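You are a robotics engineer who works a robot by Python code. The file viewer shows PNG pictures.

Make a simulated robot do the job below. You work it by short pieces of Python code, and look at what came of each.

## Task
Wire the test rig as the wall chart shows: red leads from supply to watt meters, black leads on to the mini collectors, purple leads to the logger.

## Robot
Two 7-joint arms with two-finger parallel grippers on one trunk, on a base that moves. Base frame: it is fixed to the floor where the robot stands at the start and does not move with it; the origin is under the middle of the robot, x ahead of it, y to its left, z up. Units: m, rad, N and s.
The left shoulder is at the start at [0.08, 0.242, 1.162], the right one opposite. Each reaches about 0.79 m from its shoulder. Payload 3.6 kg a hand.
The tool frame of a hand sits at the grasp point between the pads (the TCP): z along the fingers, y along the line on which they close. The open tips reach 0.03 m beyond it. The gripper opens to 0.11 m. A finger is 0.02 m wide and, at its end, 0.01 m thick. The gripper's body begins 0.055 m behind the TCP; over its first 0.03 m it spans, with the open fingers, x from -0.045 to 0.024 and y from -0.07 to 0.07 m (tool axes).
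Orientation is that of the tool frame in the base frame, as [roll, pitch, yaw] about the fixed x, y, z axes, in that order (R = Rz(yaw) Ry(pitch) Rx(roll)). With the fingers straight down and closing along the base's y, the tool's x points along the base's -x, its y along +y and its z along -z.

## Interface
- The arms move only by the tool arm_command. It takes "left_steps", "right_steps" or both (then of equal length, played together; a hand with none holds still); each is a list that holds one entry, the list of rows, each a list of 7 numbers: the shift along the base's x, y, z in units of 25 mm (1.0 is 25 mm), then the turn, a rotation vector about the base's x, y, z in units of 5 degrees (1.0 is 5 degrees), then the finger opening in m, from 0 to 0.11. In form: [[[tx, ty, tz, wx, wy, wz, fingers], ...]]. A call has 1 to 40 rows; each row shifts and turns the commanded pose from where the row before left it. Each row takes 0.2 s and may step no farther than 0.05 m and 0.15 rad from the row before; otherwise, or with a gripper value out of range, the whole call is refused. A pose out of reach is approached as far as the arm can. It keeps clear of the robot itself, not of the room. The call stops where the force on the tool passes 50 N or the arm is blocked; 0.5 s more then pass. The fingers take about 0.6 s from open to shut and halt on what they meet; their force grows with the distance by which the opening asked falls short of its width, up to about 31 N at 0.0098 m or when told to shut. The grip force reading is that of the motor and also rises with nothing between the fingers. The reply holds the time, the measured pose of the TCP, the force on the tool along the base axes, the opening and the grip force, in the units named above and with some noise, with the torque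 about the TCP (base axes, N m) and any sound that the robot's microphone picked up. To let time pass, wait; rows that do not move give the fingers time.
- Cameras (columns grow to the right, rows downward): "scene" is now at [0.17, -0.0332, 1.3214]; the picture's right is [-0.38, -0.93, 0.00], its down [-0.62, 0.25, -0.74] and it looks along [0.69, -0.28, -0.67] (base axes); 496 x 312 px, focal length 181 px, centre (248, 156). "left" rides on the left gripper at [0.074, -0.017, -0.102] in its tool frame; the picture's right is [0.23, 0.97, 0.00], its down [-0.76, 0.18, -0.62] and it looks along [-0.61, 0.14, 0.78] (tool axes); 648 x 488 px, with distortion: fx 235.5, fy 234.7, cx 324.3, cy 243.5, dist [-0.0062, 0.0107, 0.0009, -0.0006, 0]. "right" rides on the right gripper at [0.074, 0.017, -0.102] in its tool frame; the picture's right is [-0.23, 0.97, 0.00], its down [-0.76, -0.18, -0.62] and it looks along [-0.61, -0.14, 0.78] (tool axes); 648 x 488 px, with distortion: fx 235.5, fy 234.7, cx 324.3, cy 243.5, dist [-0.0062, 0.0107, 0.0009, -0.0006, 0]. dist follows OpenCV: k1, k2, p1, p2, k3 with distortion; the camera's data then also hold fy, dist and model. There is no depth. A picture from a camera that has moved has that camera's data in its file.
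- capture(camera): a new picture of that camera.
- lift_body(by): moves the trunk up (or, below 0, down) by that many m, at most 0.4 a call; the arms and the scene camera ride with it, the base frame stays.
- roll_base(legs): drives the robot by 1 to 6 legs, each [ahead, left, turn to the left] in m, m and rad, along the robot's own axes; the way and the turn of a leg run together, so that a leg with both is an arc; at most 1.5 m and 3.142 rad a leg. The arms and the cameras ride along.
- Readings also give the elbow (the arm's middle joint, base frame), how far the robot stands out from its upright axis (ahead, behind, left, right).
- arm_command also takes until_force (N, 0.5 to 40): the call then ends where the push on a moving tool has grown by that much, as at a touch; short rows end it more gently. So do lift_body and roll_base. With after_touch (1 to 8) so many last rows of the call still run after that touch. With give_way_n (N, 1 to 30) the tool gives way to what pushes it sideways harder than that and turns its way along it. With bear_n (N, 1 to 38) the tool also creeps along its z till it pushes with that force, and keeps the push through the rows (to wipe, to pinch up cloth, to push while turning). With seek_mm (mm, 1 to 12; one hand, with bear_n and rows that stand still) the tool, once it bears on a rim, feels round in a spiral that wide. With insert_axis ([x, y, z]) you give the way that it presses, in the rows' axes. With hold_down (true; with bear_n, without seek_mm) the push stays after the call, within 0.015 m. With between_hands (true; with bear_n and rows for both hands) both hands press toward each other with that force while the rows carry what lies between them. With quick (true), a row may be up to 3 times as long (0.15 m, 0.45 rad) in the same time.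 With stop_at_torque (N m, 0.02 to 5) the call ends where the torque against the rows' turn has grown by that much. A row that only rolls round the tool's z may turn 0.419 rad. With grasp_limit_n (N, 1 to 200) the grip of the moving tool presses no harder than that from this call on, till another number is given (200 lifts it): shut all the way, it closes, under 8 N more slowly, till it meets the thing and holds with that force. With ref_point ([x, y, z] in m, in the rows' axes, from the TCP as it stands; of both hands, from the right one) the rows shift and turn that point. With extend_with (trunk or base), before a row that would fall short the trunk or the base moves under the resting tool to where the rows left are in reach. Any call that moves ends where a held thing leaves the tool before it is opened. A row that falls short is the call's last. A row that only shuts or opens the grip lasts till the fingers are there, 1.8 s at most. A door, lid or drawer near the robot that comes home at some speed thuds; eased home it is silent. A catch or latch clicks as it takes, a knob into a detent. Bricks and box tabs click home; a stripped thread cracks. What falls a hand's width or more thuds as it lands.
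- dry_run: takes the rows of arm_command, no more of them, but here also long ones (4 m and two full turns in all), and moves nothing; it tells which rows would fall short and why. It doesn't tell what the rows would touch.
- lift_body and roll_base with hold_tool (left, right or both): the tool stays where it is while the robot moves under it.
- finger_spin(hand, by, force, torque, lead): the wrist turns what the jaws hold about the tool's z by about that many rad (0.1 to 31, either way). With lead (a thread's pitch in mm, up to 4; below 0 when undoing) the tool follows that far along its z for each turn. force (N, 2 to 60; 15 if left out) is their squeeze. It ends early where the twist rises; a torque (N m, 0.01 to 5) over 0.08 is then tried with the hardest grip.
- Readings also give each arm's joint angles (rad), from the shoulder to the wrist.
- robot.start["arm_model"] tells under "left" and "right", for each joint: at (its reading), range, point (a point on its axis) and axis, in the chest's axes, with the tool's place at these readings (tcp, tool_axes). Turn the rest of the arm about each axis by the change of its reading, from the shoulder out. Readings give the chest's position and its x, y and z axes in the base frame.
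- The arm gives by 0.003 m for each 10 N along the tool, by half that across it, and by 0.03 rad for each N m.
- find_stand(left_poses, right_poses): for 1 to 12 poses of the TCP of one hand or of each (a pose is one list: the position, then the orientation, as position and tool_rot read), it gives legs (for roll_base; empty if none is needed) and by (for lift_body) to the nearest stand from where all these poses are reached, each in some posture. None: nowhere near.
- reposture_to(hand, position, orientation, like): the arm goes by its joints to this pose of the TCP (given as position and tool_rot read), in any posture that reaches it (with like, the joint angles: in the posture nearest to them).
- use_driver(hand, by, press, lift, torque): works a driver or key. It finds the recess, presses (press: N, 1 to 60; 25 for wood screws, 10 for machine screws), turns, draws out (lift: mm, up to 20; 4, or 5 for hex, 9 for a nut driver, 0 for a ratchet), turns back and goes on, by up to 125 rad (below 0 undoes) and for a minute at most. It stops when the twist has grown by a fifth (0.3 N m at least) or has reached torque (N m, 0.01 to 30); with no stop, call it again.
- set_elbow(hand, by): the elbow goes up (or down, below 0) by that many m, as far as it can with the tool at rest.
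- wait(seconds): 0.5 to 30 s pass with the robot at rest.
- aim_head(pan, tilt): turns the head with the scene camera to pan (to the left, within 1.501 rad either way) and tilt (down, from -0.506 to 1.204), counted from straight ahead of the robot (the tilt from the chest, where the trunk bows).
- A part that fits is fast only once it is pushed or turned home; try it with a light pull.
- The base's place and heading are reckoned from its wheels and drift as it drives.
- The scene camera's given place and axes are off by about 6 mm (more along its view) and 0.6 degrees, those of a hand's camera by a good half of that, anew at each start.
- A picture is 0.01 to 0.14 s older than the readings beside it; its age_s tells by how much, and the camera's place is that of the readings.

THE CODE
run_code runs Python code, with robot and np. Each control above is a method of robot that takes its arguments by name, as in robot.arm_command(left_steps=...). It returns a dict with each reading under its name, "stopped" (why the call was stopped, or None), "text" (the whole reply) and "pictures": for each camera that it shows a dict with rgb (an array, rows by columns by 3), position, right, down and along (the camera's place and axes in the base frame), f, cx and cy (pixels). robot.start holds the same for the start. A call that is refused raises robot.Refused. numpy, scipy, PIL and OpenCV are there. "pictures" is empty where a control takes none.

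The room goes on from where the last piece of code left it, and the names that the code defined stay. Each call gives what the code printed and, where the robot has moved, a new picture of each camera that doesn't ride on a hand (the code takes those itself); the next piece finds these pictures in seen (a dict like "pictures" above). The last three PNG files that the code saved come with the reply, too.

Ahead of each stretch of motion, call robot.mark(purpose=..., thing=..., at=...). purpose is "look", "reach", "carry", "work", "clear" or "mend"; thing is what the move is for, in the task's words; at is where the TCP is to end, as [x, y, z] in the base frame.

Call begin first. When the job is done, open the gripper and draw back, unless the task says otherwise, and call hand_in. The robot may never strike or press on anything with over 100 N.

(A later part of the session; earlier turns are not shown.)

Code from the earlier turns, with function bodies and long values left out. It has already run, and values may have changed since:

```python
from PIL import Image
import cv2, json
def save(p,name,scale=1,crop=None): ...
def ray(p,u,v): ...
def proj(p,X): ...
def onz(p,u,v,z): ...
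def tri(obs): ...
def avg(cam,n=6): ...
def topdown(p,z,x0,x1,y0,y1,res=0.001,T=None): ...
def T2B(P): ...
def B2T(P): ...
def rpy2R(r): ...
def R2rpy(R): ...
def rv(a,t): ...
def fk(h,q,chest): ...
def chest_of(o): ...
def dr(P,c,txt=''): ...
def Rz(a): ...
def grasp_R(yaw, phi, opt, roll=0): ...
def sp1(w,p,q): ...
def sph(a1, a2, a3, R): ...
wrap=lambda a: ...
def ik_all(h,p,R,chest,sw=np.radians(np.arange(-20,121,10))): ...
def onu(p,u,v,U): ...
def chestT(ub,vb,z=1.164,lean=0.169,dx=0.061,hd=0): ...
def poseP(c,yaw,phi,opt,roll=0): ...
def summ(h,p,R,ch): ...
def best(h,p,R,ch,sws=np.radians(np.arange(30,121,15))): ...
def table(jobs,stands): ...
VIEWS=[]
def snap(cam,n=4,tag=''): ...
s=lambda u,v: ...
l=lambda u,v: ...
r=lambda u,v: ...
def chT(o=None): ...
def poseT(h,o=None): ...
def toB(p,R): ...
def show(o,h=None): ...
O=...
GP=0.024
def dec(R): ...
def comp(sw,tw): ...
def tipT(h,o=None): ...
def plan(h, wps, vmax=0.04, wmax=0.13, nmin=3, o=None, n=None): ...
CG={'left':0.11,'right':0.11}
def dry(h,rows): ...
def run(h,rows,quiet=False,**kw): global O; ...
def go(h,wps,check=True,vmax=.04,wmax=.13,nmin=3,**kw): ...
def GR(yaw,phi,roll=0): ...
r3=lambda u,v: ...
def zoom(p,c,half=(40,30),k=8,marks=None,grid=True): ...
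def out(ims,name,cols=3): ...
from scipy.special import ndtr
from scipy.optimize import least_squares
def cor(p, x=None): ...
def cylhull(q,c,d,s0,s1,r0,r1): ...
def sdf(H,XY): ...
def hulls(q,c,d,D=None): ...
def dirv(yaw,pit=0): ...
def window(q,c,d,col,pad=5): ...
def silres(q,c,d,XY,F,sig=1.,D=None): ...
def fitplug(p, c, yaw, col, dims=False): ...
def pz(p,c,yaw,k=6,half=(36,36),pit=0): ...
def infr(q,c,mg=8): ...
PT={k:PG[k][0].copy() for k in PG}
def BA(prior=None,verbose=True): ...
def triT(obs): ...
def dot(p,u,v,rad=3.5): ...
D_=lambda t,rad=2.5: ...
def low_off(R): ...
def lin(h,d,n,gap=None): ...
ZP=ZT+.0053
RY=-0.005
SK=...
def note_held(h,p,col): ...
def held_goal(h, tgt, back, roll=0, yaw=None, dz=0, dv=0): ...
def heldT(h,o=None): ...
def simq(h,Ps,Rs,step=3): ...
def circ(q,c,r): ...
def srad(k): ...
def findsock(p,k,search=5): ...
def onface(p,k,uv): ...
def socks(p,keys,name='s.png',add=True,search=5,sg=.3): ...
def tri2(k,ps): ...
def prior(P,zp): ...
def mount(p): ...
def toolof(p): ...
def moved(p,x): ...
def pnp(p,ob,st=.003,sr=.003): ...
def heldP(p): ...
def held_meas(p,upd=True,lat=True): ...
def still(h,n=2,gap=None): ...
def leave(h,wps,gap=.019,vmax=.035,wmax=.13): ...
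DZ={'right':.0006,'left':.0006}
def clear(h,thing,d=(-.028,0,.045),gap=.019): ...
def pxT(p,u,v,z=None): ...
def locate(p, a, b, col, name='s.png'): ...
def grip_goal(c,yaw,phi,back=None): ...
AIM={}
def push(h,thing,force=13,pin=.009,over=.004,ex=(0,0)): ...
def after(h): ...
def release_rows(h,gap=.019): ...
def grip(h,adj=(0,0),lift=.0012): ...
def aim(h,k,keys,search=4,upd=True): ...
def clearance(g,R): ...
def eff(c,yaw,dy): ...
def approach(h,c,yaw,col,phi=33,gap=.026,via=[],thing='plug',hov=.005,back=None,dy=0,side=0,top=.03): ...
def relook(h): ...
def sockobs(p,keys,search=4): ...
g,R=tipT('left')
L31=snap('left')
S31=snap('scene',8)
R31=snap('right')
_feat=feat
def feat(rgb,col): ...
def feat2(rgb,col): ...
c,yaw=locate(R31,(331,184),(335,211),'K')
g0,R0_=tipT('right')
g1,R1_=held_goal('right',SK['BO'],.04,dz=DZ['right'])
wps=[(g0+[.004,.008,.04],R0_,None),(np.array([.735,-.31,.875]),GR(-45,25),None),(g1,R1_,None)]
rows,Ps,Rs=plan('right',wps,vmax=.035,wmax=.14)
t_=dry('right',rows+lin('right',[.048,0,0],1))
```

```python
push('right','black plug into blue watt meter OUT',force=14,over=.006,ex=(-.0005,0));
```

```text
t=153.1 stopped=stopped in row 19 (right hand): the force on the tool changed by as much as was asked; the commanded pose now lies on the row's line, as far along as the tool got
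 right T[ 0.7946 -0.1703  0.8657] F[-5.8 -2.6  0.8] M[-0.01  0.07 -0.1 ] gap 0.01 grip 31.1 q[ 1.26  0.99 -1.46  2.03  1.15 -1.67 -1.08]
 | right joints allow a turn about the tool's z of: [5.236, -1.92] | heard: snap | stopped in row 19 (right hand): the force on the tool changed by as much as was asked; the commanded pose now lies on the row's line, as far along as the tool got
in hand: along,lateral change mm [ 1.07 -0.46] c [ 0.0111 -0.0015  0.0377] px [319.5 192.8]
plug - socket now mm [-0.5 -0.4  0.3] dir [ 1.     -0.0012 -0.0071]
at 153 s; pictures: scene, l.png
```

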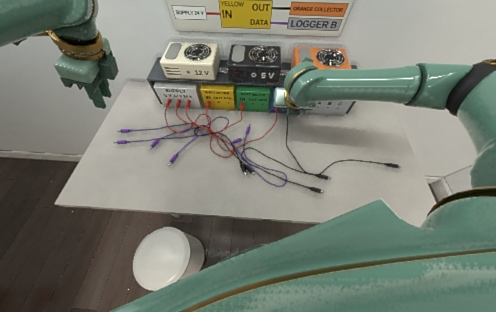

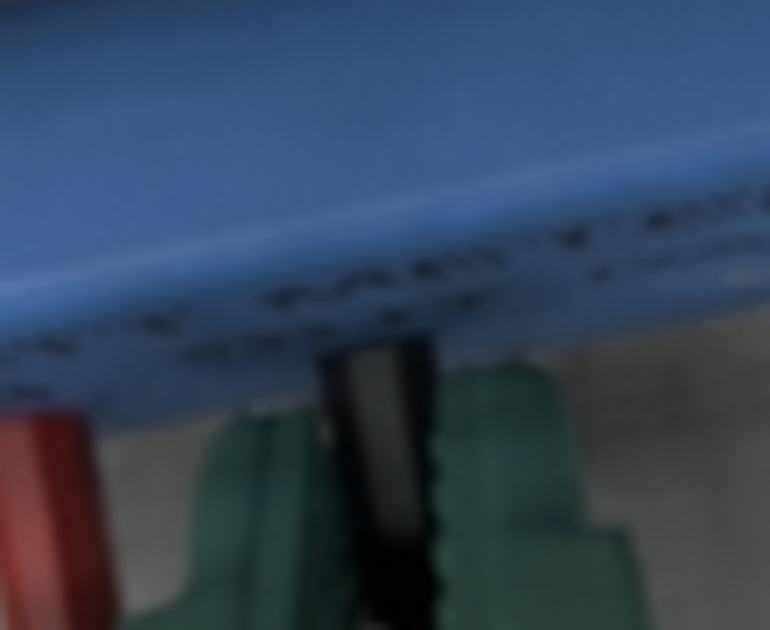

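```python
clear('right','black plug in blue watt meter OUT',gap=.018)
R35=snap('right')
ims=[]
for i,p in enumerate(VIEWS):
    if p['cam']=='scene' or i<4: continue
    q=cor(p)
    for k in('Cc','Ck','Co'):
        if infr(q,SK[k],8) and q['position'][0]<SK[k][0]-.04:
            uv=proj(q,SK[k])[0]
            if uv[1]>270: continue
            im=zoom(p,uv,(20,16),4,[uv],False);cv2.putText(im,'%d %s %s'%(i,p['cam'][0],k),(3,12),0,.45,(255,255,0));ims.append(im)
out(ims,'s.png',8);print(len(ims))
```

```text
t=155.4 stopped=None
 right T[ 0.768  -0.1713  0.9116] F[-0.3 -0.2 -0.2] M[-0.04  0.    0.01] gap 0.0178 grip 0.1 q[ 1.33  1.03 -1.43  2.2   1.29 -1.84 -0.96]
 | right joints allow a turn about the tool's z of: [4.014, -2.094]
22
at 155 s; pictures: scene, s.png
```

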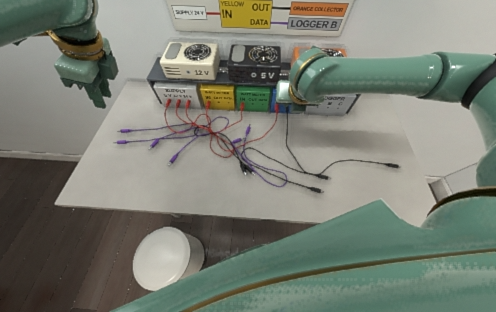

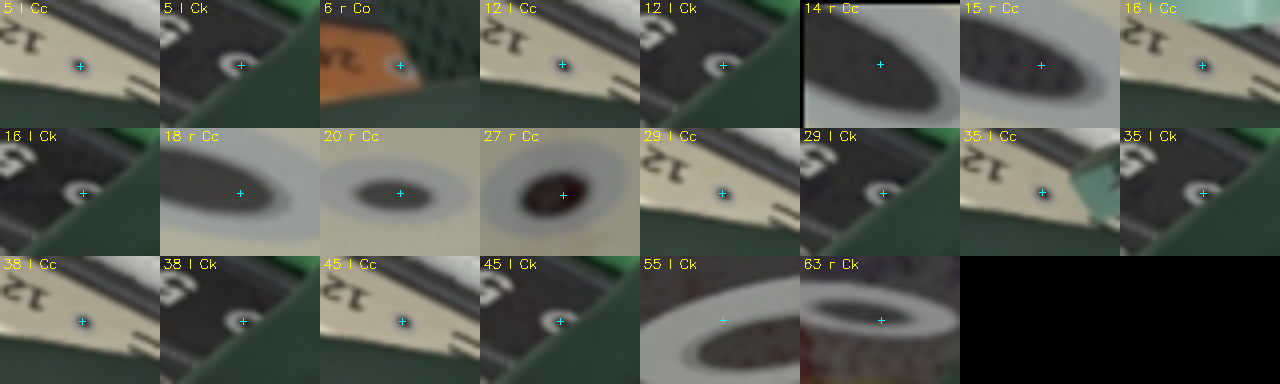

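```python
def pnp(p,ob,st=.003,sr=.003,quiet=False):
    x0=np.array([0,0,-.0017,0,0,0])
    f=lambda x:np.r_[np.concatenate([(proj(cor(moved(p,x)),SK[k])[0]-uv)/(.9 if k[-1]=='m' else .25) for k,uv in ob.items()]),(x-x0)[:3]/st,x[3:]/sr]
    so=least_squares(f,x0,x_scale=.001,loss='soft_l1')
    if not quiet: print('pnp shift mm',(so.x[:3]*1000).round(1),'rot',so.x[3:].round(4),'res',dict((k,list((proj(cor(moved(p,so.x)),SK[k])[0]-uv).round(1).tolist())) for k,uv in ob.items()))
    return moved(p,so.x)
def ringfit(p,k,search=6):
    # dark hole inside a lighter ring, fitted on the face plane
    q=cor(p);g=p['rgb'].astype(np.float32).mean(2);n=dirv(RY+np.pi/2);res=.0002;a=np.arange(-60,61)*res
    P=SK[k]+a[None,:,None]*-n+a[:,None,None]*np.array([0,0,-1.]);uv=proj(q,P.reshape(-1,3)).reshape(121,121,2).astype(np.float32)
    I=cv2.remap(g,uv[...,0],uv[...,1],cv2.INTER_LINEAR,borderValue=np.nan);X,Y=np.meshgrid(a,a)
    def r_(x,x0):
        m=(np.hypot(X-x0[0],Y-x0[1])<.0047)&np.isfinite(I);d=ndtr((x[2]-np.hypot(X-x[0],Y-x[1]))/.0005)[m];A=np.stack([d,np.ones_like(d)],1);kk=np.linalg.lstsq(A,I[m],rcond=None)[0];return I[m]-A@kk,kk
    c_=[(x,y) for x in np.arange(-search,search+1)*.001 for y in np.arange(-search,search+1)*.001]
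    x=np.r_[min(c_,key=lambda c:(lambda t:t[1][0]+2*t[0].std())(r_([*c,.003],c))),.003]
    for it in range(2): x0=x.copy();x=least_squares(lambda x:r_(x,x0)[0],x,x_scale=.001).x
    C=SK[k]-n*x[0]+[0,0,-x[1]];im=np.repeat(np.nan_to_num(I).clip(0,255).astype(np.uint8)[...,None],3,2).copy();cv2.circle(im,(int(60+x[0]/res),int(60+x[1]/res)),int(x[2]/res),(0,255,255),1)
    return proj(q,C)[0],C,x[2],im
CO={k:[] for k in('Cc','Ck','Co')};ims=[]
for i,k,keys in((14,'Cc','S5 S12 S24 YI YO YD'),(15,'Cc','S12 S24 YO YD'),(20,'Cc','S12 S24 *YI YO YD'),(27,'Cc','S5 S12 *S24 *YI YO YD'),(5,'Cc','S5 S12 S24 YI YO GO BI BO'),(55,'Ck','YO YD GI GO GD BO'),(63,'Ck','GO GD *BI BD LA LB LC')):
    p=VIEWS[i];ob,im_=sockobs(p,keys,3);print(i,end=' ');pp=pnp(p,ob);uv,C,r,im=ringfit(pp,k,4);print('   ',k,C,round(r,4));CO[k].append((pp,*uv));ims.append(cv2.resize(im,None,fx=1.5,fy=1.5))
out(ims,'s.png',7)
for k in('Cc','Ck'): X,e=triT(CO[k]);print(k,X,np.array(e)*1000)
print(triT(CO['Cc'][:4]))
```

```text
14 pnp shift mm [ 0.4  0.3 -1. ] rot [-0.0015 -0.0001  0.0021] res {'S5': [0.1, 0.0], 'S12': [-0.0, -0.0], 'S24': [-0.1, 0.1], 'YI': [-0.1, -0.2], 'YO': [0.5, -0.0], 'YD': [-0.1, 0.1]}
    Cc [0.8439 0.1489 0.9356] 0.0035
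15 pnp shift mm [ 0.8  0.3 -1.9] rot [ 0.0005 -0.0001  0.0024] res {'S12': [0.1, -0.1], 'S24': [-0.2, 0.3], 'YO': [1.4, -0.2], 'YD': [-0.2, 0.0]}
    Cc [0.8439 0.1485 0.9355] 0.0035
20 pnp shift mm [-2.2 -0.2  4.8] rot [-0.0006  0.0003 -0.0398] res {'S12': [0.0, -0.1], 'YO': [-0.4, 1.9], 'YD': [0.9, -0.1], 'YIm': [-1.3, -1.2]}
    Cc [0.8439 0.1453 0.9407] 0.0033
27 pnp shift mm [ 0.8 -0.4 -1. ] rot [ 0.0028 -0.0002  0.0019] res {'S5': [-0.1, 0.1], 'YO': [1.2, -0.3], 'YD': [-0.3, 0.1], 'YIm': [0.6, 0.2]}
    Cc [0.8439 0.148  0.9362] 0.0033
5 pnp shift mm [-0.6 -0.5  0.5] rot [ 0.0011 -0.0003  0.0007] res {'S5': [0.1, 0.1], 'S12': [0.1, 0.1], 'S24': [0.1, 0.1], 'YI': [-0.2, -0.1], 'YO': [-0.2, -0.2], 'GO': [-0.0, -0.1], 'BI': [-0.0, 0.1], 'BO': [0.1, 0.0]}
    Cc [0.8439 0.1477 0.9357] 0.003
55 pnp shift mm [0.4 1.  4.8] rot [-0.0008 -0.0001  0.0124] res {'YO': [0.0, -0.0], 'GO': [-3.0, 7.3], 'GD': [4.4, -0.1], 'BO': [-0.0, -0.2]}
    Ck [ 0.8417 -0.2859  0.2326] 0.7404
63 pnp shift mm [ 2.5  1.8 -1.9] rot [-0.0001 -0.0004 -0.0149] res {'GO': [-0.0, -0.2], 'LA': [-0.2, 0.9], 'LB': [0.2, -0.2], 'BIm': [1.6, 3.8]}
    Ck [0.8437 0.1133 2.0336] 1.1157
Cc [0.8445 0.1482 0.9357] [0.8812 0.7086 1.9268 0.2568 0.6189]
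Ck [ 0.7863 -0.3575  0.2343] [87.6575 87.6575]
(array([0.8448, 0.1486, 0.9355]), [np.float64(0.0008740705526129139), np.float64(0.000757641636555877), np.float64(0.0018156950115466633), np.float64(0.0005115777107589972)])
at 155 s; pictures: s.png
```

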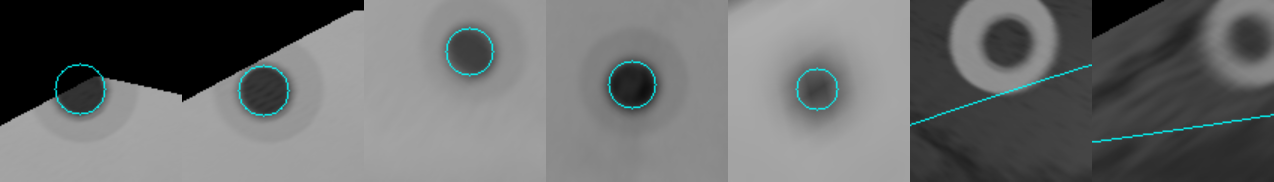

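```python
SK['Cc']=np.array([.8439,.1483,.9357]);SK['Ck']=np.array([.8429,-.052,.9357]);SK['Co']=np.array([.8419,-.2523,.9357])
S36=snap('scene');f=fitplug(S36,PT['K3b']+dirv(np.radians(-96))*.013,np.radians(-96),'K');print(f[0],np.degrees(f[1]),PT['K3b'])
c,yaw=np.r_[f[0][:2],ZP],f[1];g,R=grip_goal(c,yaw,33)
via=[(np.array([.72,-.32,.905]),GR(-50,22),.026)]
rows,Ps,Rs=plan('right',via+[(g+[0,0,.03],R,.026),(g,R,.026)],vmax=.03);t_=dry('right',rows);print(len(rows),t_)
if 'every row' in t_: R36=approach('right',c,yaw,'K',via=via,thing='black lead, other plug',hov=.013)
```

```text
[ 0.6276 -0.4959  0.8051] -100.06805590091395 [ 0.6298 -0.4851  0.8051]
18 every row is in reach
t=159.0 stopped=None
 right T[ 0.6312 -0.4676  0.8433] F[-0.5  0.2  0.3] M[-0.01  0.    0.04] gap 0.0259 grip 0.1 q[ 1.17  1.6  -1.64  2.21  1.68 -1.99  0.42]
 | right joints allow a turn about the tool's z of: [2.443, -3.316]
plug [ 0.6289 -0.4964  0.8055] yaw -99.4 err 0.176 to go mm: along 1.1 left 2.7 down 12.4 dyaw 1.0
at 159 s; pictures: scene, r.png
```

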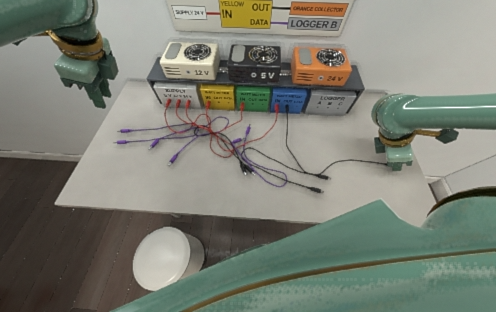

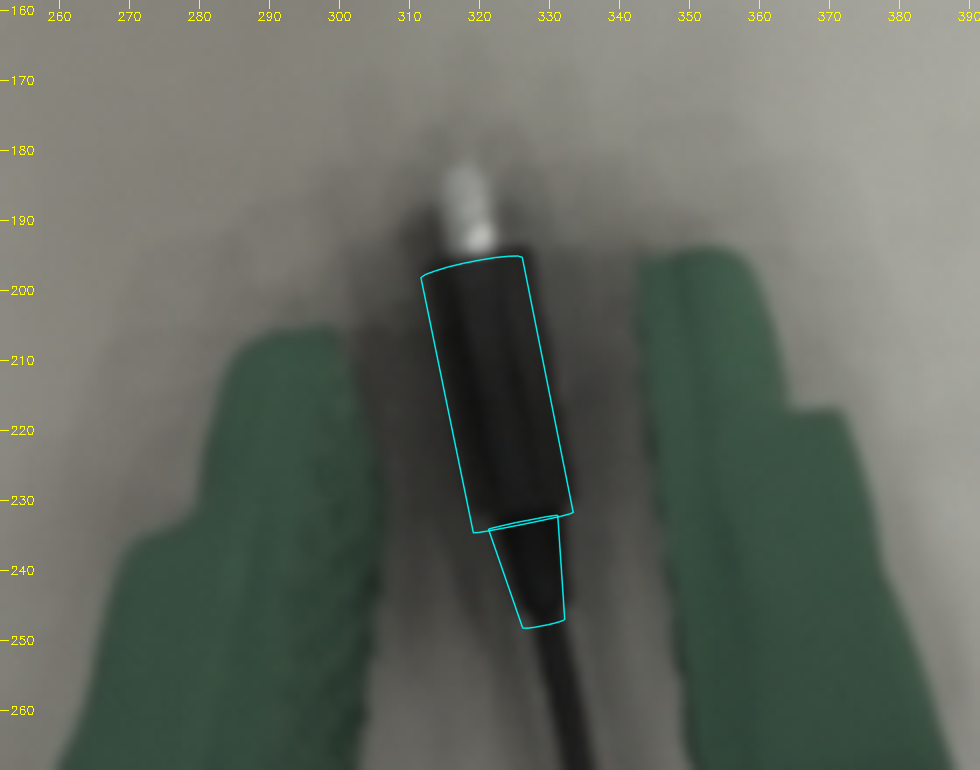

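```python
R37=grip('right',adj=(.001,-.0007))
g0,R0_=tipT('right');g1,R1_=held_goal('right',SK['Cc'],.06,roll=5,dz=DZ['right']+.0017)
wps=[(g0+[.008,.012,.05],R0_,None),(np.array([.745,-.27,.95]),GR(-50,20),None),(np.array([.745,-.02,.965]),GR(-10,27),None),(g1,R1_,None)]
rows,Ps,Rs=plan('right',wps,vmax=.035,wmax=.14);t_=dry('right',rows+lin('right',[.066,0,0],2));print(len(rows),t_);print(min(min(clearance(p_+GP*r_[:,2],r_)) for p_,r_ in zip(Ps,Rs)))
def aimC(h,k,keys,search=4):
    p=snap(h,4);im0=held_meas(p,True,lat=False);ob,ims=sockobs(p,keys,search)
    p0=moved(p,np.array([0,0,-.0018,0,0,0]));uv,C,r,im=ringfit(p0,k,7);ob[k]=uv;print('ring',C,r);ims=[cv2.resize(im,(140,100))]+ims
    pp=pnp(p,ob,st=.0012,sr=.002) if 0 else pnp(p,ob,st=np.array([.003,.003,.001]),sr=.002);c,d=heldP(pp)
    e=c-SK[k];e2=c-onface(pp,k,uv);print('plug - socket mm',(e*1000).round(1),(e2*1000).round(1),'dir',d,'(raw',((heldP(p)[0]-SK[k])*1000).round(1),')')
    AIM[h]=dict(k=k,e=np.r_[e[0],e2[1],e[2]],d=d,pic=p,pp=pp,ob=ob);q=cor(pp)
    big=zoom(p,(322,145),(150,105),3,[circ(q,SK[k],.004),hulls(q,c,d)[0],proj(q,c+d*(-e[0]))],False)
    c_=np.zeros((630+100,900+416,3),np.uint8);c_[:630,:900]=big;c_[:416,900:]=im0
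    for i,m in enumerate(ims[:9]): c_[630:,i*140:i*140+140]=m
    Image.fromarray(c_).save('r.png');return p
if 'every row' in t_ and .008<O['right_finger_gap']<.012:
    robot.mark(purpose='carry',thing='black lead to cream collector',at=T2B(g1-GP*R1_[:,2]).tolist())
    run('right',rows)
    R38=aimC('right','Cc','*S5 *S12 *YI YO YD GO GD')
```

```text
t=162.1 stopped=None
 right T[ 0.6338 -0.4683  0.8319] F[-0.   0.5  0. ] M[-0.01  0.01  0.02] gap 0.0099 grip 31.2 q[ 1.15  1.58 -1.65  2.18  1.64 -1.95  0.4 ]
 | right joints allow a turn about the tool's z of: [2.618, -3.316] | a touch in row 10; it went on from row 13
tips over table (camera) 0.0002
in hand: along,lateral change mm [ 1.98 -6.12] c [ 0.0107 -0.001   0.0377] px [320.3 193.1]
23 every row is in reach
0.0533
t=167.3 stopped=None
 right T[0.7542 0.1438 0.9636] F[-0.5  0.7 -0.6] M[ 0.02 -0.01 -0.03] gap 0.0099 grip 31.2 q[ 1.39  0.01 -1.21  1.34  1.3  -2.16 -0.86]
 | right joints allow a turn about the tool's z of: [4.363, -2.094]
in hand: along,lateral change mm [-0.94 -0.31] c [ 0.0099 -0.001   0.0372] px [320.6 194.5]
ring [0.8439 0.1479 0.9369] 0.003002903314736973
pnp shift mm [ 0.2 -0.5 -2.7] rot [0.0011 0.0017 0.0055] res {'YO': [0.8, 0.3], 'YD': [0.8, 0.4], 'GD': [-3.0, -5.0], 'S5m': [0.6, -0.2], 'S12m': [0.4, -0.0], 'YIm': [0.8, 0.7], 'Cc': [-0.2, -0.1]}
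plug - socket mm [-61.1  -0.3   0.8] [-61.1  -0.2   1. ] dir [1.     0.0005 0.0004] (raw [-60.9  -0.1   3.4] )
at 167 s; pictures: scene, l.png, r.png
```

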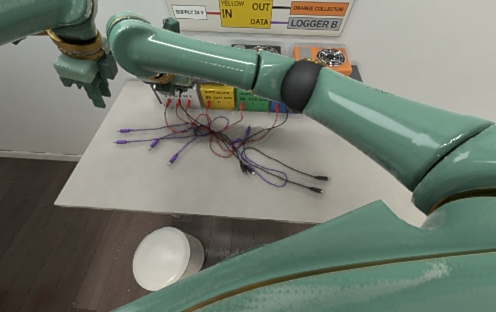

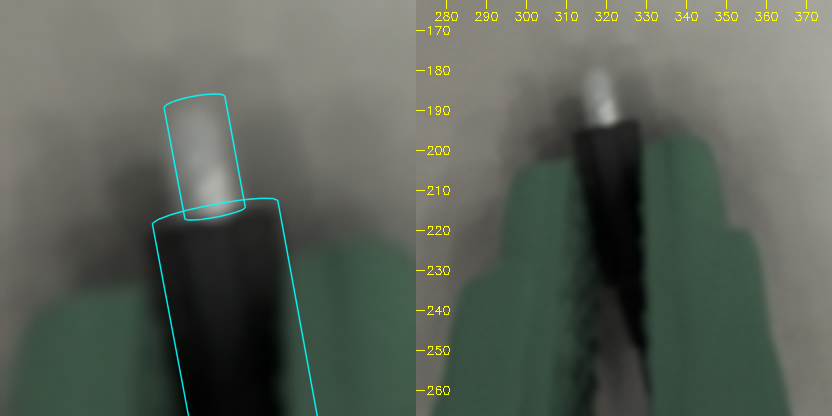

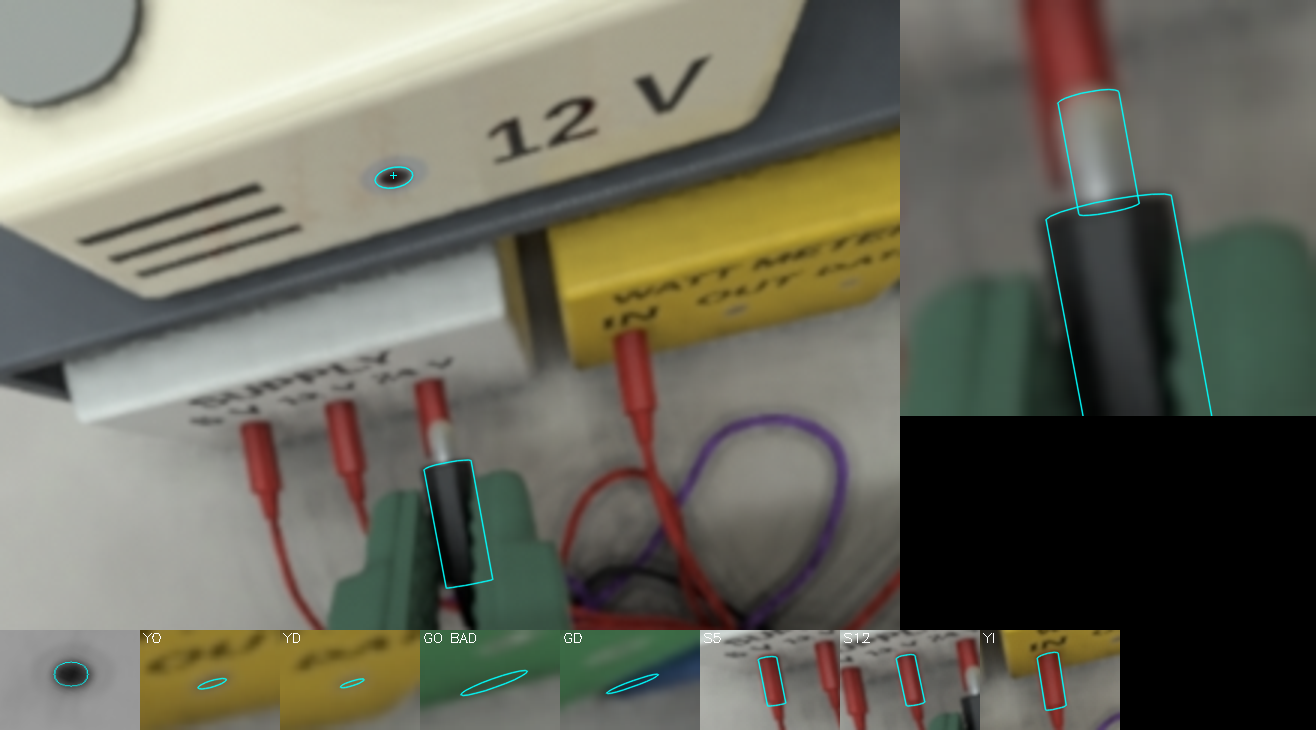

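```python
def redo(h,drop):
    A=AIM[h];ob={k:v for k,v in A['ob'].items() if k not in drop};pp=pnp(A['pic'],ob,st=np.array([.003,.003,.001]),sr=.002);c,d=heldP(pp);k=A['k']
    e=c-SK[k];e2=c-onface(pp,k,ob[k]);A['e']=np.r_[e[0],e2[1],e[2]];A['pp']=pp;print((e*1000).round(1),(e2*1000).round(1))
redo('right',['GD']);print(O['left_wrist_force'])
push('right','black plug into cream collector',force=14,over=.006,ex=(-.0005,0));
```

```text
pnp shift mm [-0.7  0.1 -1.6] rot [-0.0011  0.0001  0.0005] res {'YO': [0.1, -0.0], 'YD': [-0.1, -0.0], 'S5m': [0.8, -0.0], 'S12m': [0.5, 0.1], 'YIm': [0.4, 0.4], 'Cc': [-0.1, 0.0]}
[-61.6  -0.1   1.8] [-61.6  -0.    1.8]
[-0.8, 0.4, 0.6]
t=172.1 stopped=None
 right T[0.8163 0.1439 0.964 ] F[-14.2  -3.8   0.2] M[-0.03  0.31 -0.13] gap 0.0099 grip 31.2 q[ 1.44 -0.01 -1.19  1.08  1.2  -1.91 -1.14]
 | right joints allow a turn about the tool's z of: [4.712, -1.92] | heard: snap
in hand: along,lateral change mm [ 2.5  -0.36] c [ 0.012  -0.0014  0.0386] px [319.3 190.8]
plug - socket now mm [-1.8 -1.2  0.1] dir [ 0.9999 -0.0037 -0.0107]
at 172 s; pictures: scene, l.png
```

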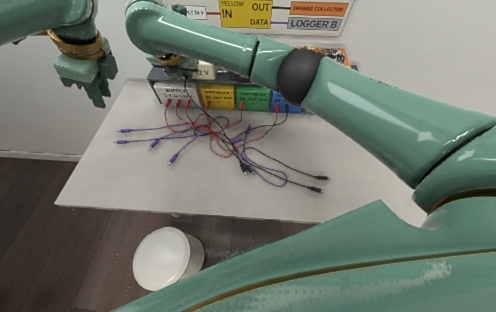

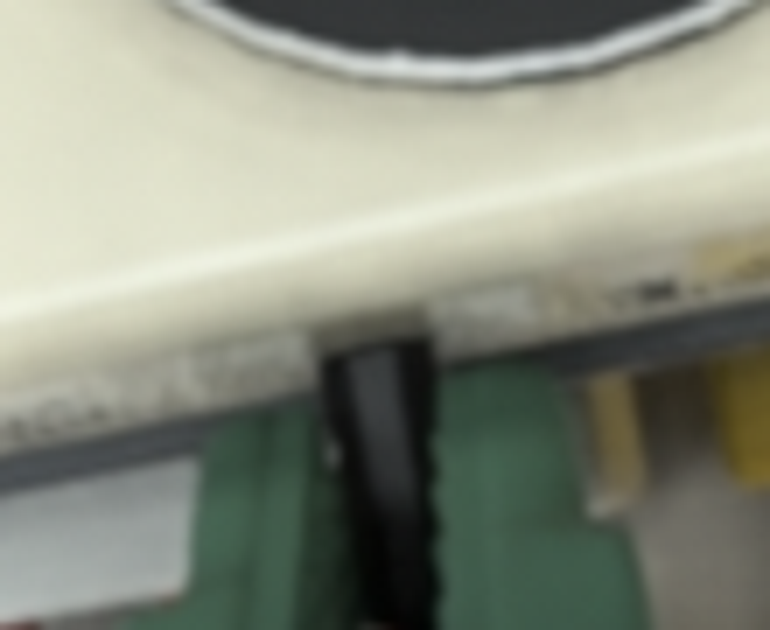

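```python
g,R=tipT('right');CG['right']=.019
rows,Ps,Rs=plan('right',[(g+[-.025,-.004,.04],R,.019),(np.array([.70,.03,.975]),GR(-55,20),.024)],.035,.14)
print(dry('right',rows))
robot.mark(purpose='clear',thing='black plug in cream collector',at=T2B(Ps[-1]).tolist())
run('right',release_rows('right')+rows)
R39=snap('right',6);S39=snap('scene')
save(R39,'r.png',2.6,(60,10,600,310))
Image.fromarray(topdown(cor(R39),.803,0.50,0.84,-0.34,0.14,0.0004)).save('s.png')
```

```text
every row is in reach
t=176.4 stopped=None
 right T[0.7003 0.0367 0.9957] F[-0.5  0.1  0.6] M[ 0.   -0.04  0.  ] gap 0.0238 grip 0.1 q[ 1.8   0.19 -1.62  1.5   2.35 -2.37  0.41]
 | right joints allow a turn about the tool's z of: [3.316, -3.665]
at 176 s; pictures: scene, r.png, s.png
```

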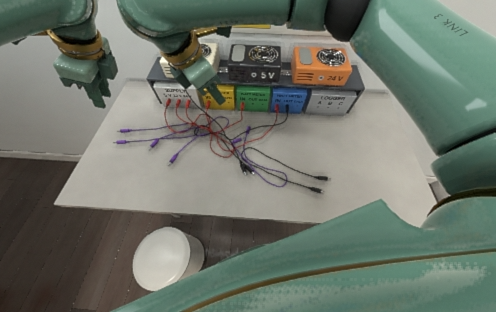

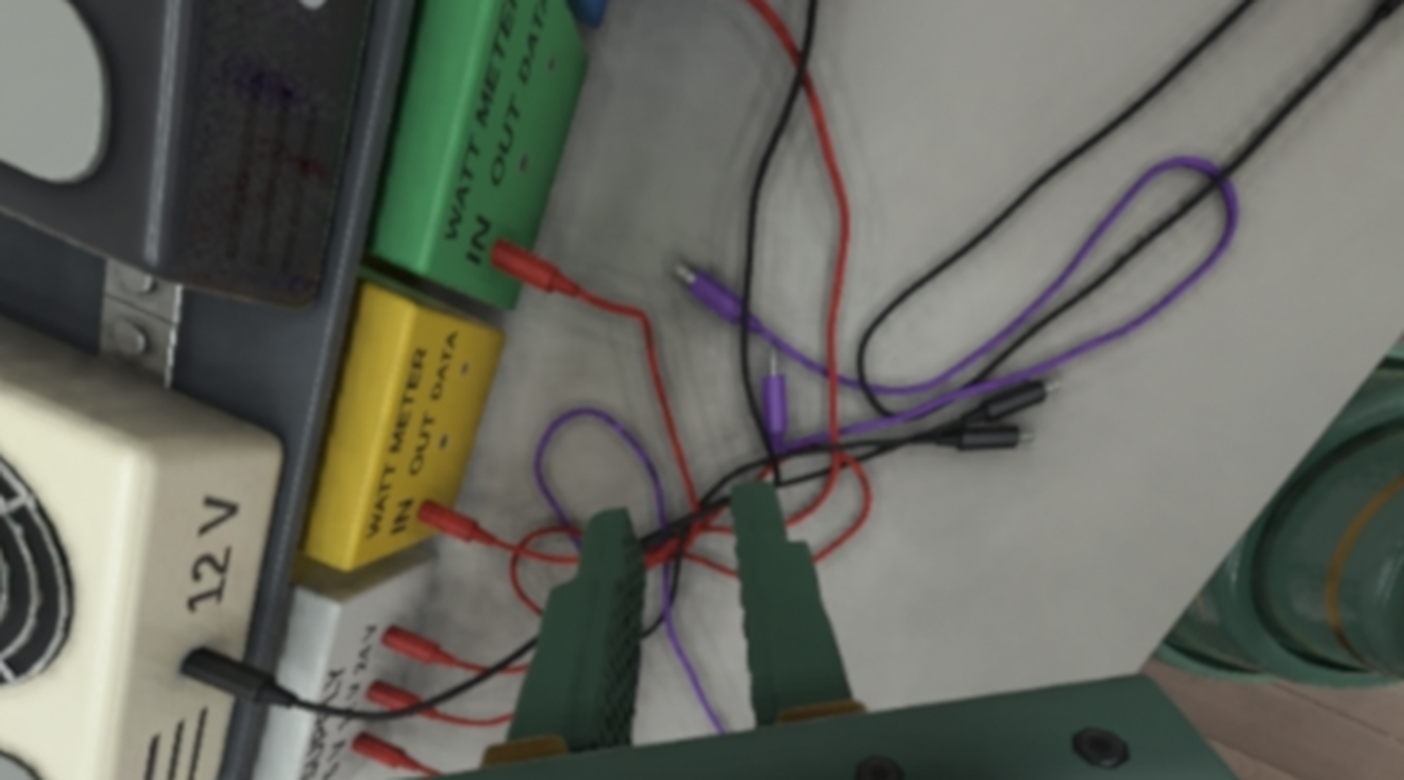

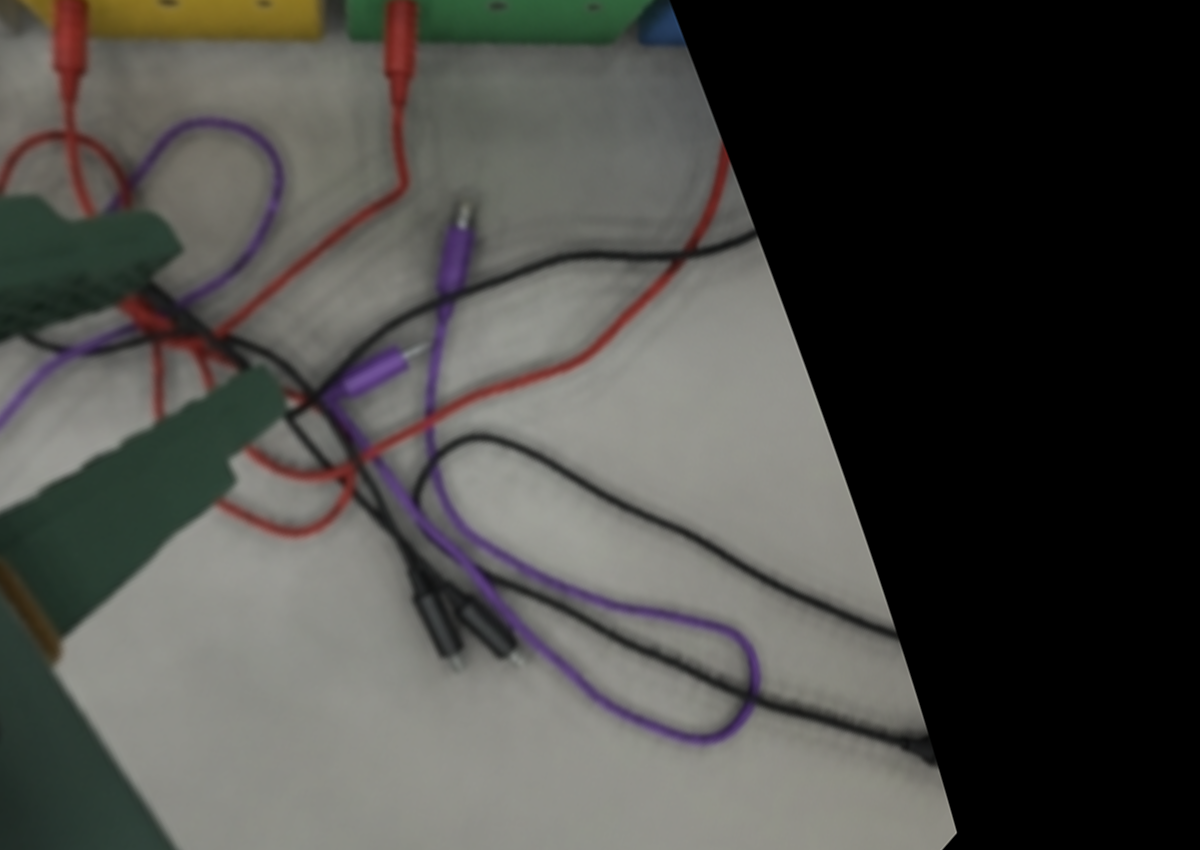

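```python
a=pxT(S39,326,179);b=pxT(S39,321,191);print(a,b)
f=fitplug(S39,a,np.radians(-105),'K');f2=fitplug(S39,b,np.radians(-110),'K');print(f[:3],f2[:3])
out([pz(S39,f[0],f[1],8,(25,25)),pz(S39,f2[0],f2[1],8,(25,25))],'s.png')
g,R=grip_goal(np.r_[f[0][:2],ZP],f[1],30)
for phi in(33,25,18):
    g,R=grip_goal(np.r_[f[0][:2],ZP],f[1],phi);rows,Ps,Rs=plan('right',[(g+[0,0,.07],R,.024),(g,R,.024)]);print(phi,dry('right',rows));simq('right',Ps[-1:],Rs[-1:])
g,R=grip_goal(np.r_[f2[0][:2],ZP],f2[1],31);rows,Ps,Rs=plan('right',[(g+[0,0,.07],R,.024),(g,R,.024)]);print(dry('right',rows));simq('right',Ps[-1:],Rs[-1:])
```

```text
[ 0.5722 -0.277   0.8055] [ 0.5353 -0.2578  0.8055]
(array([ 0.5736, -0.2783,  0.8055]), np.float64(-1.6967670248206137), np.float64(0.15041719985220692)) (array([ 0.5355, -0.2543,  0.8055]), np.float64(-1.8302183664111904), np.float64(0.1608450740660807))
33 every row is in reach
0 [ 0.577 -0.251  0.831] sw 90-120 [ 1.29  0.9  -1.74  2.26  2.18 -2.43  1.36] 0.25
25 every row is in reach
0 [ 0.577 -0.254  0.832] sw 80-120 [ 0.96  0.99 -1.36  2.34  2.12 -2.55  1.33] 0.17
18 right hand would fall short: row 10 (row 10: joint 4 at its end (1 is at the shoulder); short by 0.019 m and 0.017 rad; another posture of the arm reaches the last pose; with extend_with the robot looks for a place from which the rows are in reach)
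0 [ 0.576 -0.257  0.832] sw 70-130 [ 0.57  1.   -0.91  2.4   2.07 -2.67  1.26] 0.11
every row is in reach
0 [ 0.542 -0.228  0.831] sw 80-120 [ 1.11  0.84 -1.55  2.3   2.31 -2.58  1.67] 0.22
at 176 s; pictures: scene, s.png
```

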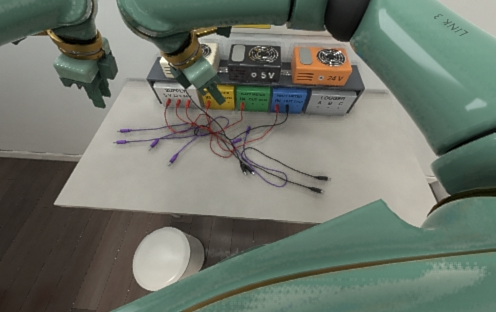

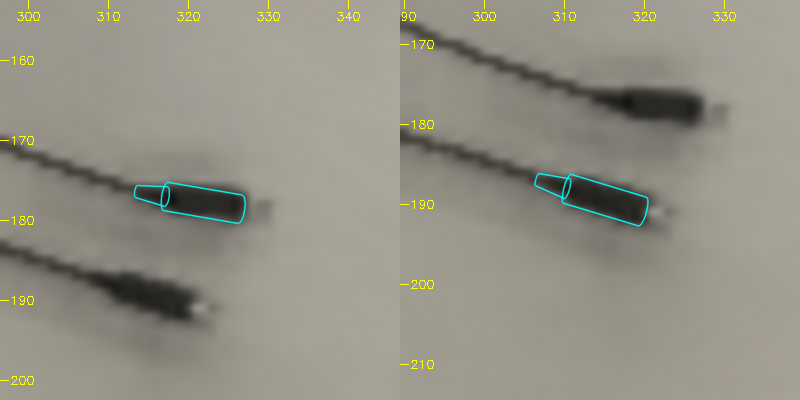

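```python
c,yaw=np.r_[f[0][:2],ZP],f[1];K2b=(np.r_[f2[0][:2],ZP],f2[1]);g,R=grip_goal(c,yaw,33)
via=[(np.array([.615,-.19,.90]),GR(-88,28),.024)]
rows,Ps,Rs=plan('right',via+[(g+[0,0,.03],R,.024),(g,R,.024)],vmax=.03);t_=dry('right',rows);print(len(rows),t_)
if 'every row' in t_: R40=approach('right',c,yaw,'K',gap=.024,via=via,thing='second black lead, plug',hov=.013)
```

```text
15 every row is in reach
t=179.8 stopped=None
 right T[ 0.5768 -0.2504  0.8437] F[ 0.  -0.1 -0.3] M[-0.03  0.   -0.01] gap 0.0238 grip 0.0 q[ 1.64  0.83 -2.09  2.3   2.09 -2.08  1.21]
 | right joints allow a turn about the tool's z of: [1.92, -4.538]
plug [ 0.5766 -0.2799  0.8055] yaw -95.7 err 0.187 to go mm: along 1.4 left 3.1 down 13.6 dyaw 1.4
at 180 s; pictures: scene, r.png
```

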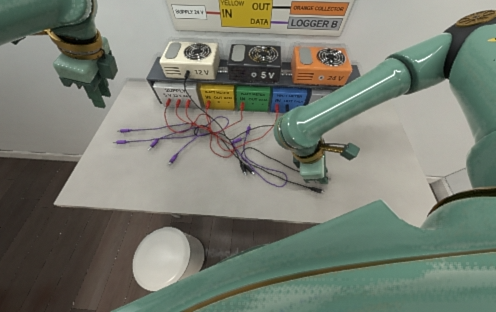

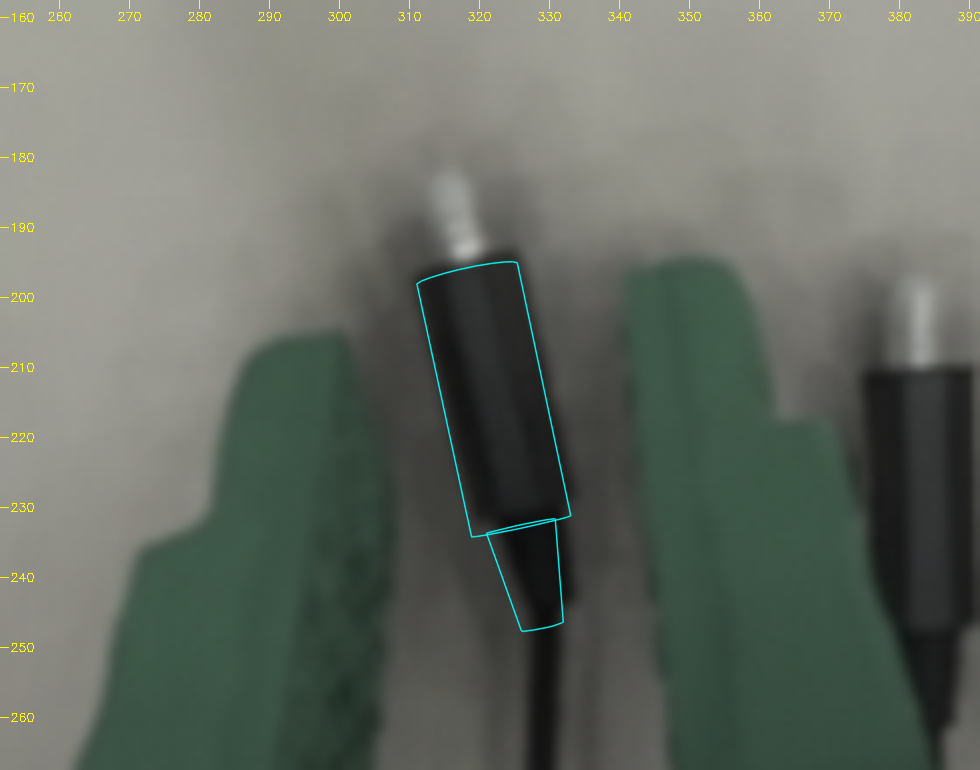

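```python
R41=grip('right',adj=(.0013,-.0006))
g0,R0_=tipT('right');g1,R1_=held_goal('right',SK['Co'],.06,dz=DZ['right']+.0017)
wps=[(g0+[.012,.004,.035],R0_,None),(np.array([.70,-.25,.905]),GR(-62,24),None),(g1,R1_,None)]
rows,Ps,Rs=plan('right',wps,vmax=.035,wmax=.14);t_=dry('right',rows+lin('right',[.066,0,0],2));print(len(rows),t_);print(min(min(clearance(p_+GP*r_[:,2],r_)) for p_,r_ in zip(Ps,Rs)))
if 'every row' in t_ and .008<O['right_finger_gap']<.012:
    robot.mark(purpose='carry',thing='black lead to orange collector',at=T2B(g1-GP*R1_[:,2]).tolist())
    run('right',rows)
    R42=aimC('right','Co','*BI BD LA LB LC',3)
else: simq('right',Ps,Rs,2)
```

```text
t=182.8 stopped=None
 right T[ 0.5772 -0.2536  0.8317] F[0.1 0.  0.2] M[ 0.03 -0.01 -0.01] gap 0.01 grip 31.2 q[ 1.6   0.83 -2.09  2.27  2.04 -2.06  1.19]
 | right joints allow a turn about the tool's z of: [1.92, -4.538] | a touch in row 10; it went on from row 14
tips over table (camera) 0.0006
in hand: along,lateral change mm [ 0.82 -0.58] c [ 0.0098 -0.001   0.037 ] px [320.6 194.8]
16 every row is in reach
0.0536
t=186.5 stopped=None
 right T[ 0.7539 -0.2523  0.9642] F[-0.4 -0.4 -0.1] M[0.   0.01 0.01] gap 0.01 grip 30.6 q[ 1.57  1.36 -1.54  2.38  1.41 -1.74 -1.12]
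 | right joints allow a turn about the tool's z of: [4.014, -1.745]
in hand: along,lateral change mm [-0.05 -0.04] c [ 0.0098 -0.001   0.037 ] px [320.6 194.9]
ring [ 0.8419 -0.2508  0.9325] 0.003208008506999615
pnp shift mm [ 1.7 -1.2 -0.9] rot [-0.0014  0.004  -0.0001] res {'BD': [1.0, 4.7], 'LA': [0.1, -0.3], 'LB': [0.8, 5.2], 'LC': [-0.6, 0.1], 'BIm': [-0.1, -0.7], 'Co': [-0.3, -0.3]}
plug - socket mm [-59.    1.    1.1] [-59.    1.1   1.6] dir [ 1.     -0.0036 -0.0044] (raw [-60.1   2.4   2.1] )
at 186 s; pictures: scene, l.png, r.png
```

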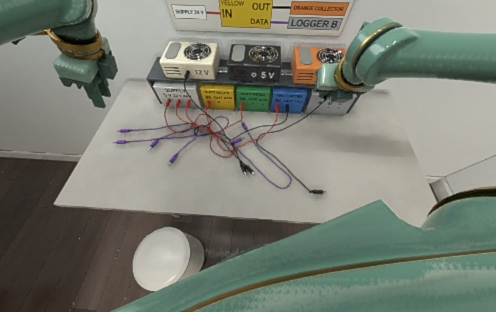

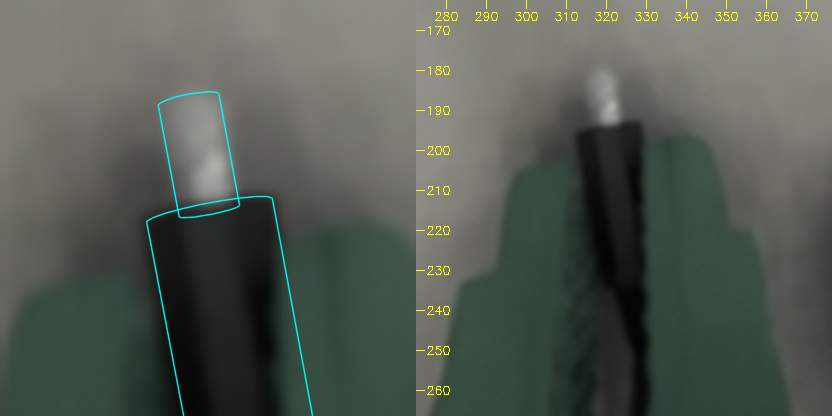

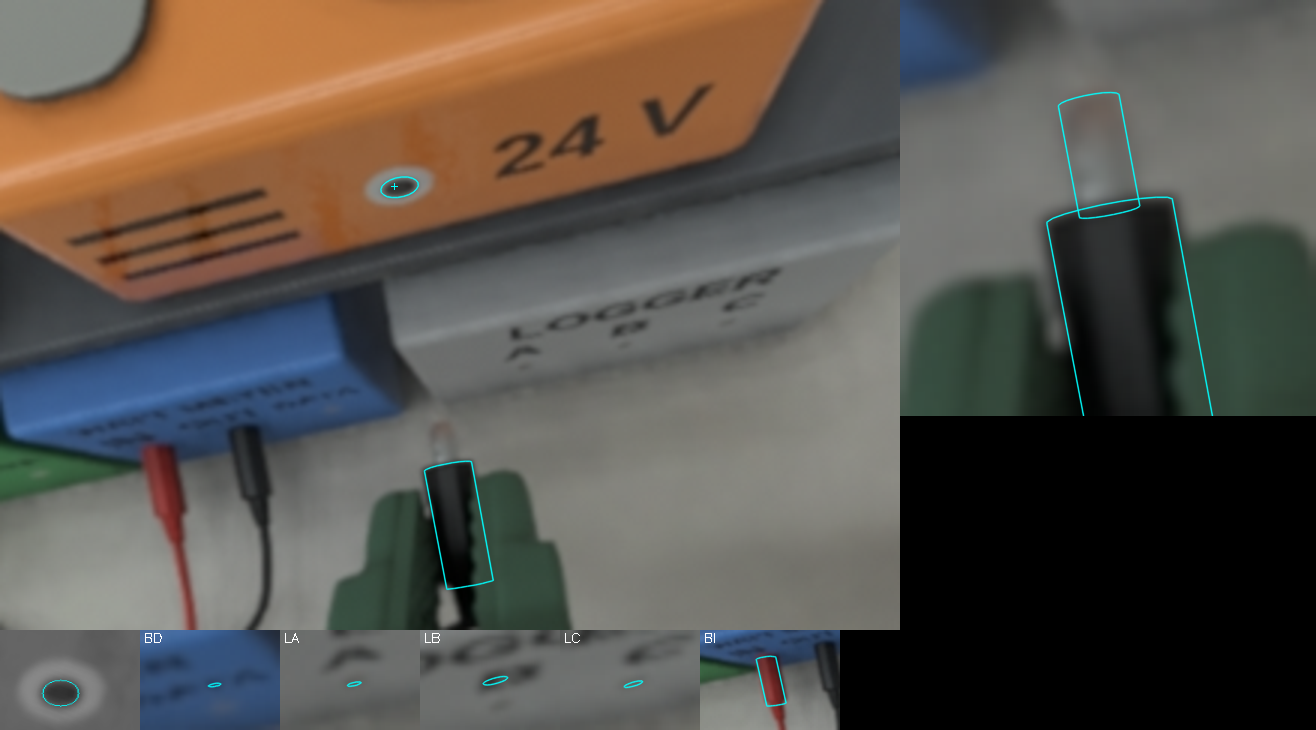

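```python
redo('right',['BD','LB'])
e=AIM['right']['e']
if abs(e[1])<.004 and abs(e[2])<.004: push('right','black plug into orange collector',force=14,over=.006,ex=(-.0006,0));
```

```text
pnp shift mm [ 1.5 -1.1 -1.3] rot [-0.      0.0012 -0.0012] res {'LA': [0.4, 0.0], 'LC': [-0.1, 0.3], 'BIm': [0.2, -0.1], 'Co': [-0.1, -0.1]}
[-58.8   1.2   0.8] [-58.8   1.2   1. ]
t=191.6 stopped=stopped in row 22 (right hand): the force on the tool changed by as much as was asked; the commanded pose now lies on the row's line, as far along as the tool got
 right T[ 0.8134 -0.254   0.9641] F[-5.1 -0.3  2.2] M[ 0.02  0.01 -0.01] gap 0.01 grip 31.4 q[ 1.56  1.3  -1.5   2.15  1.41 -1.62 -1.32]
 | right joints allow a turn about the tool's z of: [4.189, -1.571] | heard: snap | stopped in row 22 (right hand): the force on the tool changed by as much as was asked; the commanded pose now lies on the row's line, as far along as the tool got
in hand: along,lateral change mm [ 2.62 -0.31] c [ 0.012  -0.0013  0.0384] px [319.4 191. ]
plug - socket now mm [ 0.6 -0.8  0.3] dir [ 1.      0.0004 -0.0096]
at 192 s; pictures: scene, l.png
```

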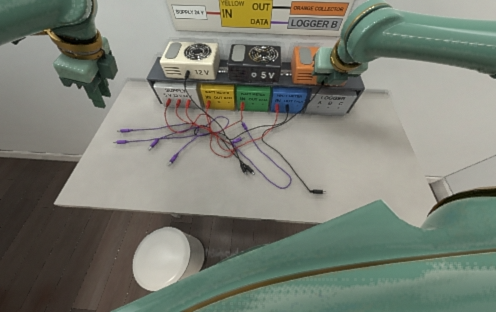

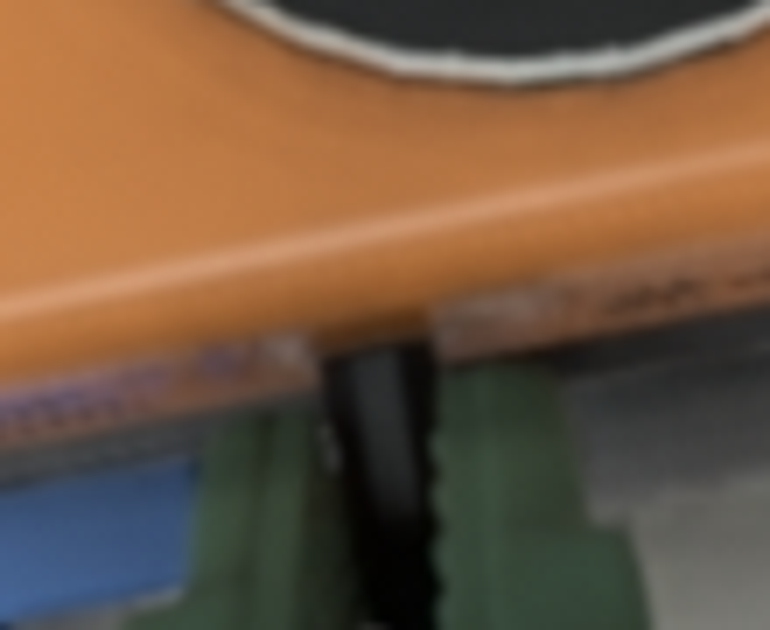

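```python
clear('right','black plug in orange collector',d=(-.025,0,.04))
S43=snap('scene');f=fitplug(S43,*K2b,'K');print(f[0],np.degrees(f[1]))
Image.fromarray(topdown(cor(S43),.803,0.48,0.86,-0.42,0.42,0.00065)).save('s.png')
c,yaw=np.r_[f[0][:2],ZP]+[.002,-.001,0],f[1];g,R=grip_goal(c,yaw,32)
via=[(np.array([.70,-.25,.965]),GR(-55,22),.026),(np.array([.595,-.24,.89]),GR(-92,29),.026)]
rows,Ps,Rs=plan('right',via+[(g+[0,0,.03],R,.026),(g,R,.026)],vmax=.03);t_=dry('right',rows);print(len(rows),t_)
if 'every row' in t_: R43=approach('right',c,yaw,'K',phi=32,via=via,thing='second black lead, other plug',hov=.013)
else: simq('right',Ps,Rs,2)
```

```text
t=193.6 stopped=None
 right T[ 0.7896 -0.2541  1.004 ] F[-0.3  0.3  0. ] M[-0.05 -0.01  0.02] gap 0.0192 grip 0.0 q[ 1.64  1.34 -1.46  2.26  1.55 -1.77 -1.23]
 | right joints allow a turn about the tool's z of: [4.189, -1.745]
[ 0.5327 -0.2607  0.8055] -92.58184264306084
19 every row is in reach
t=197.7 stopped=None
 right T[ 0.5356 -0.2356  0.8431] F[0.3 0.1 0. ] M[ 0.04 -0.03  0.04] gap 0.0257 grip 0.0 q[ 1.64  0.69 -2.15  2.39  2.05 -2.02  1.32]
 | right joints allow a turn about the tool's z of: [1.745, -4.712]
plug [ 0.5352 -0.2597  0.8055] yaw -88.7 err 0.244 to go mm: along -1.9 left 0.6 down 12.0 dyaw 3.6
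at 198 s; pictures: scene, s.png, r.png
```

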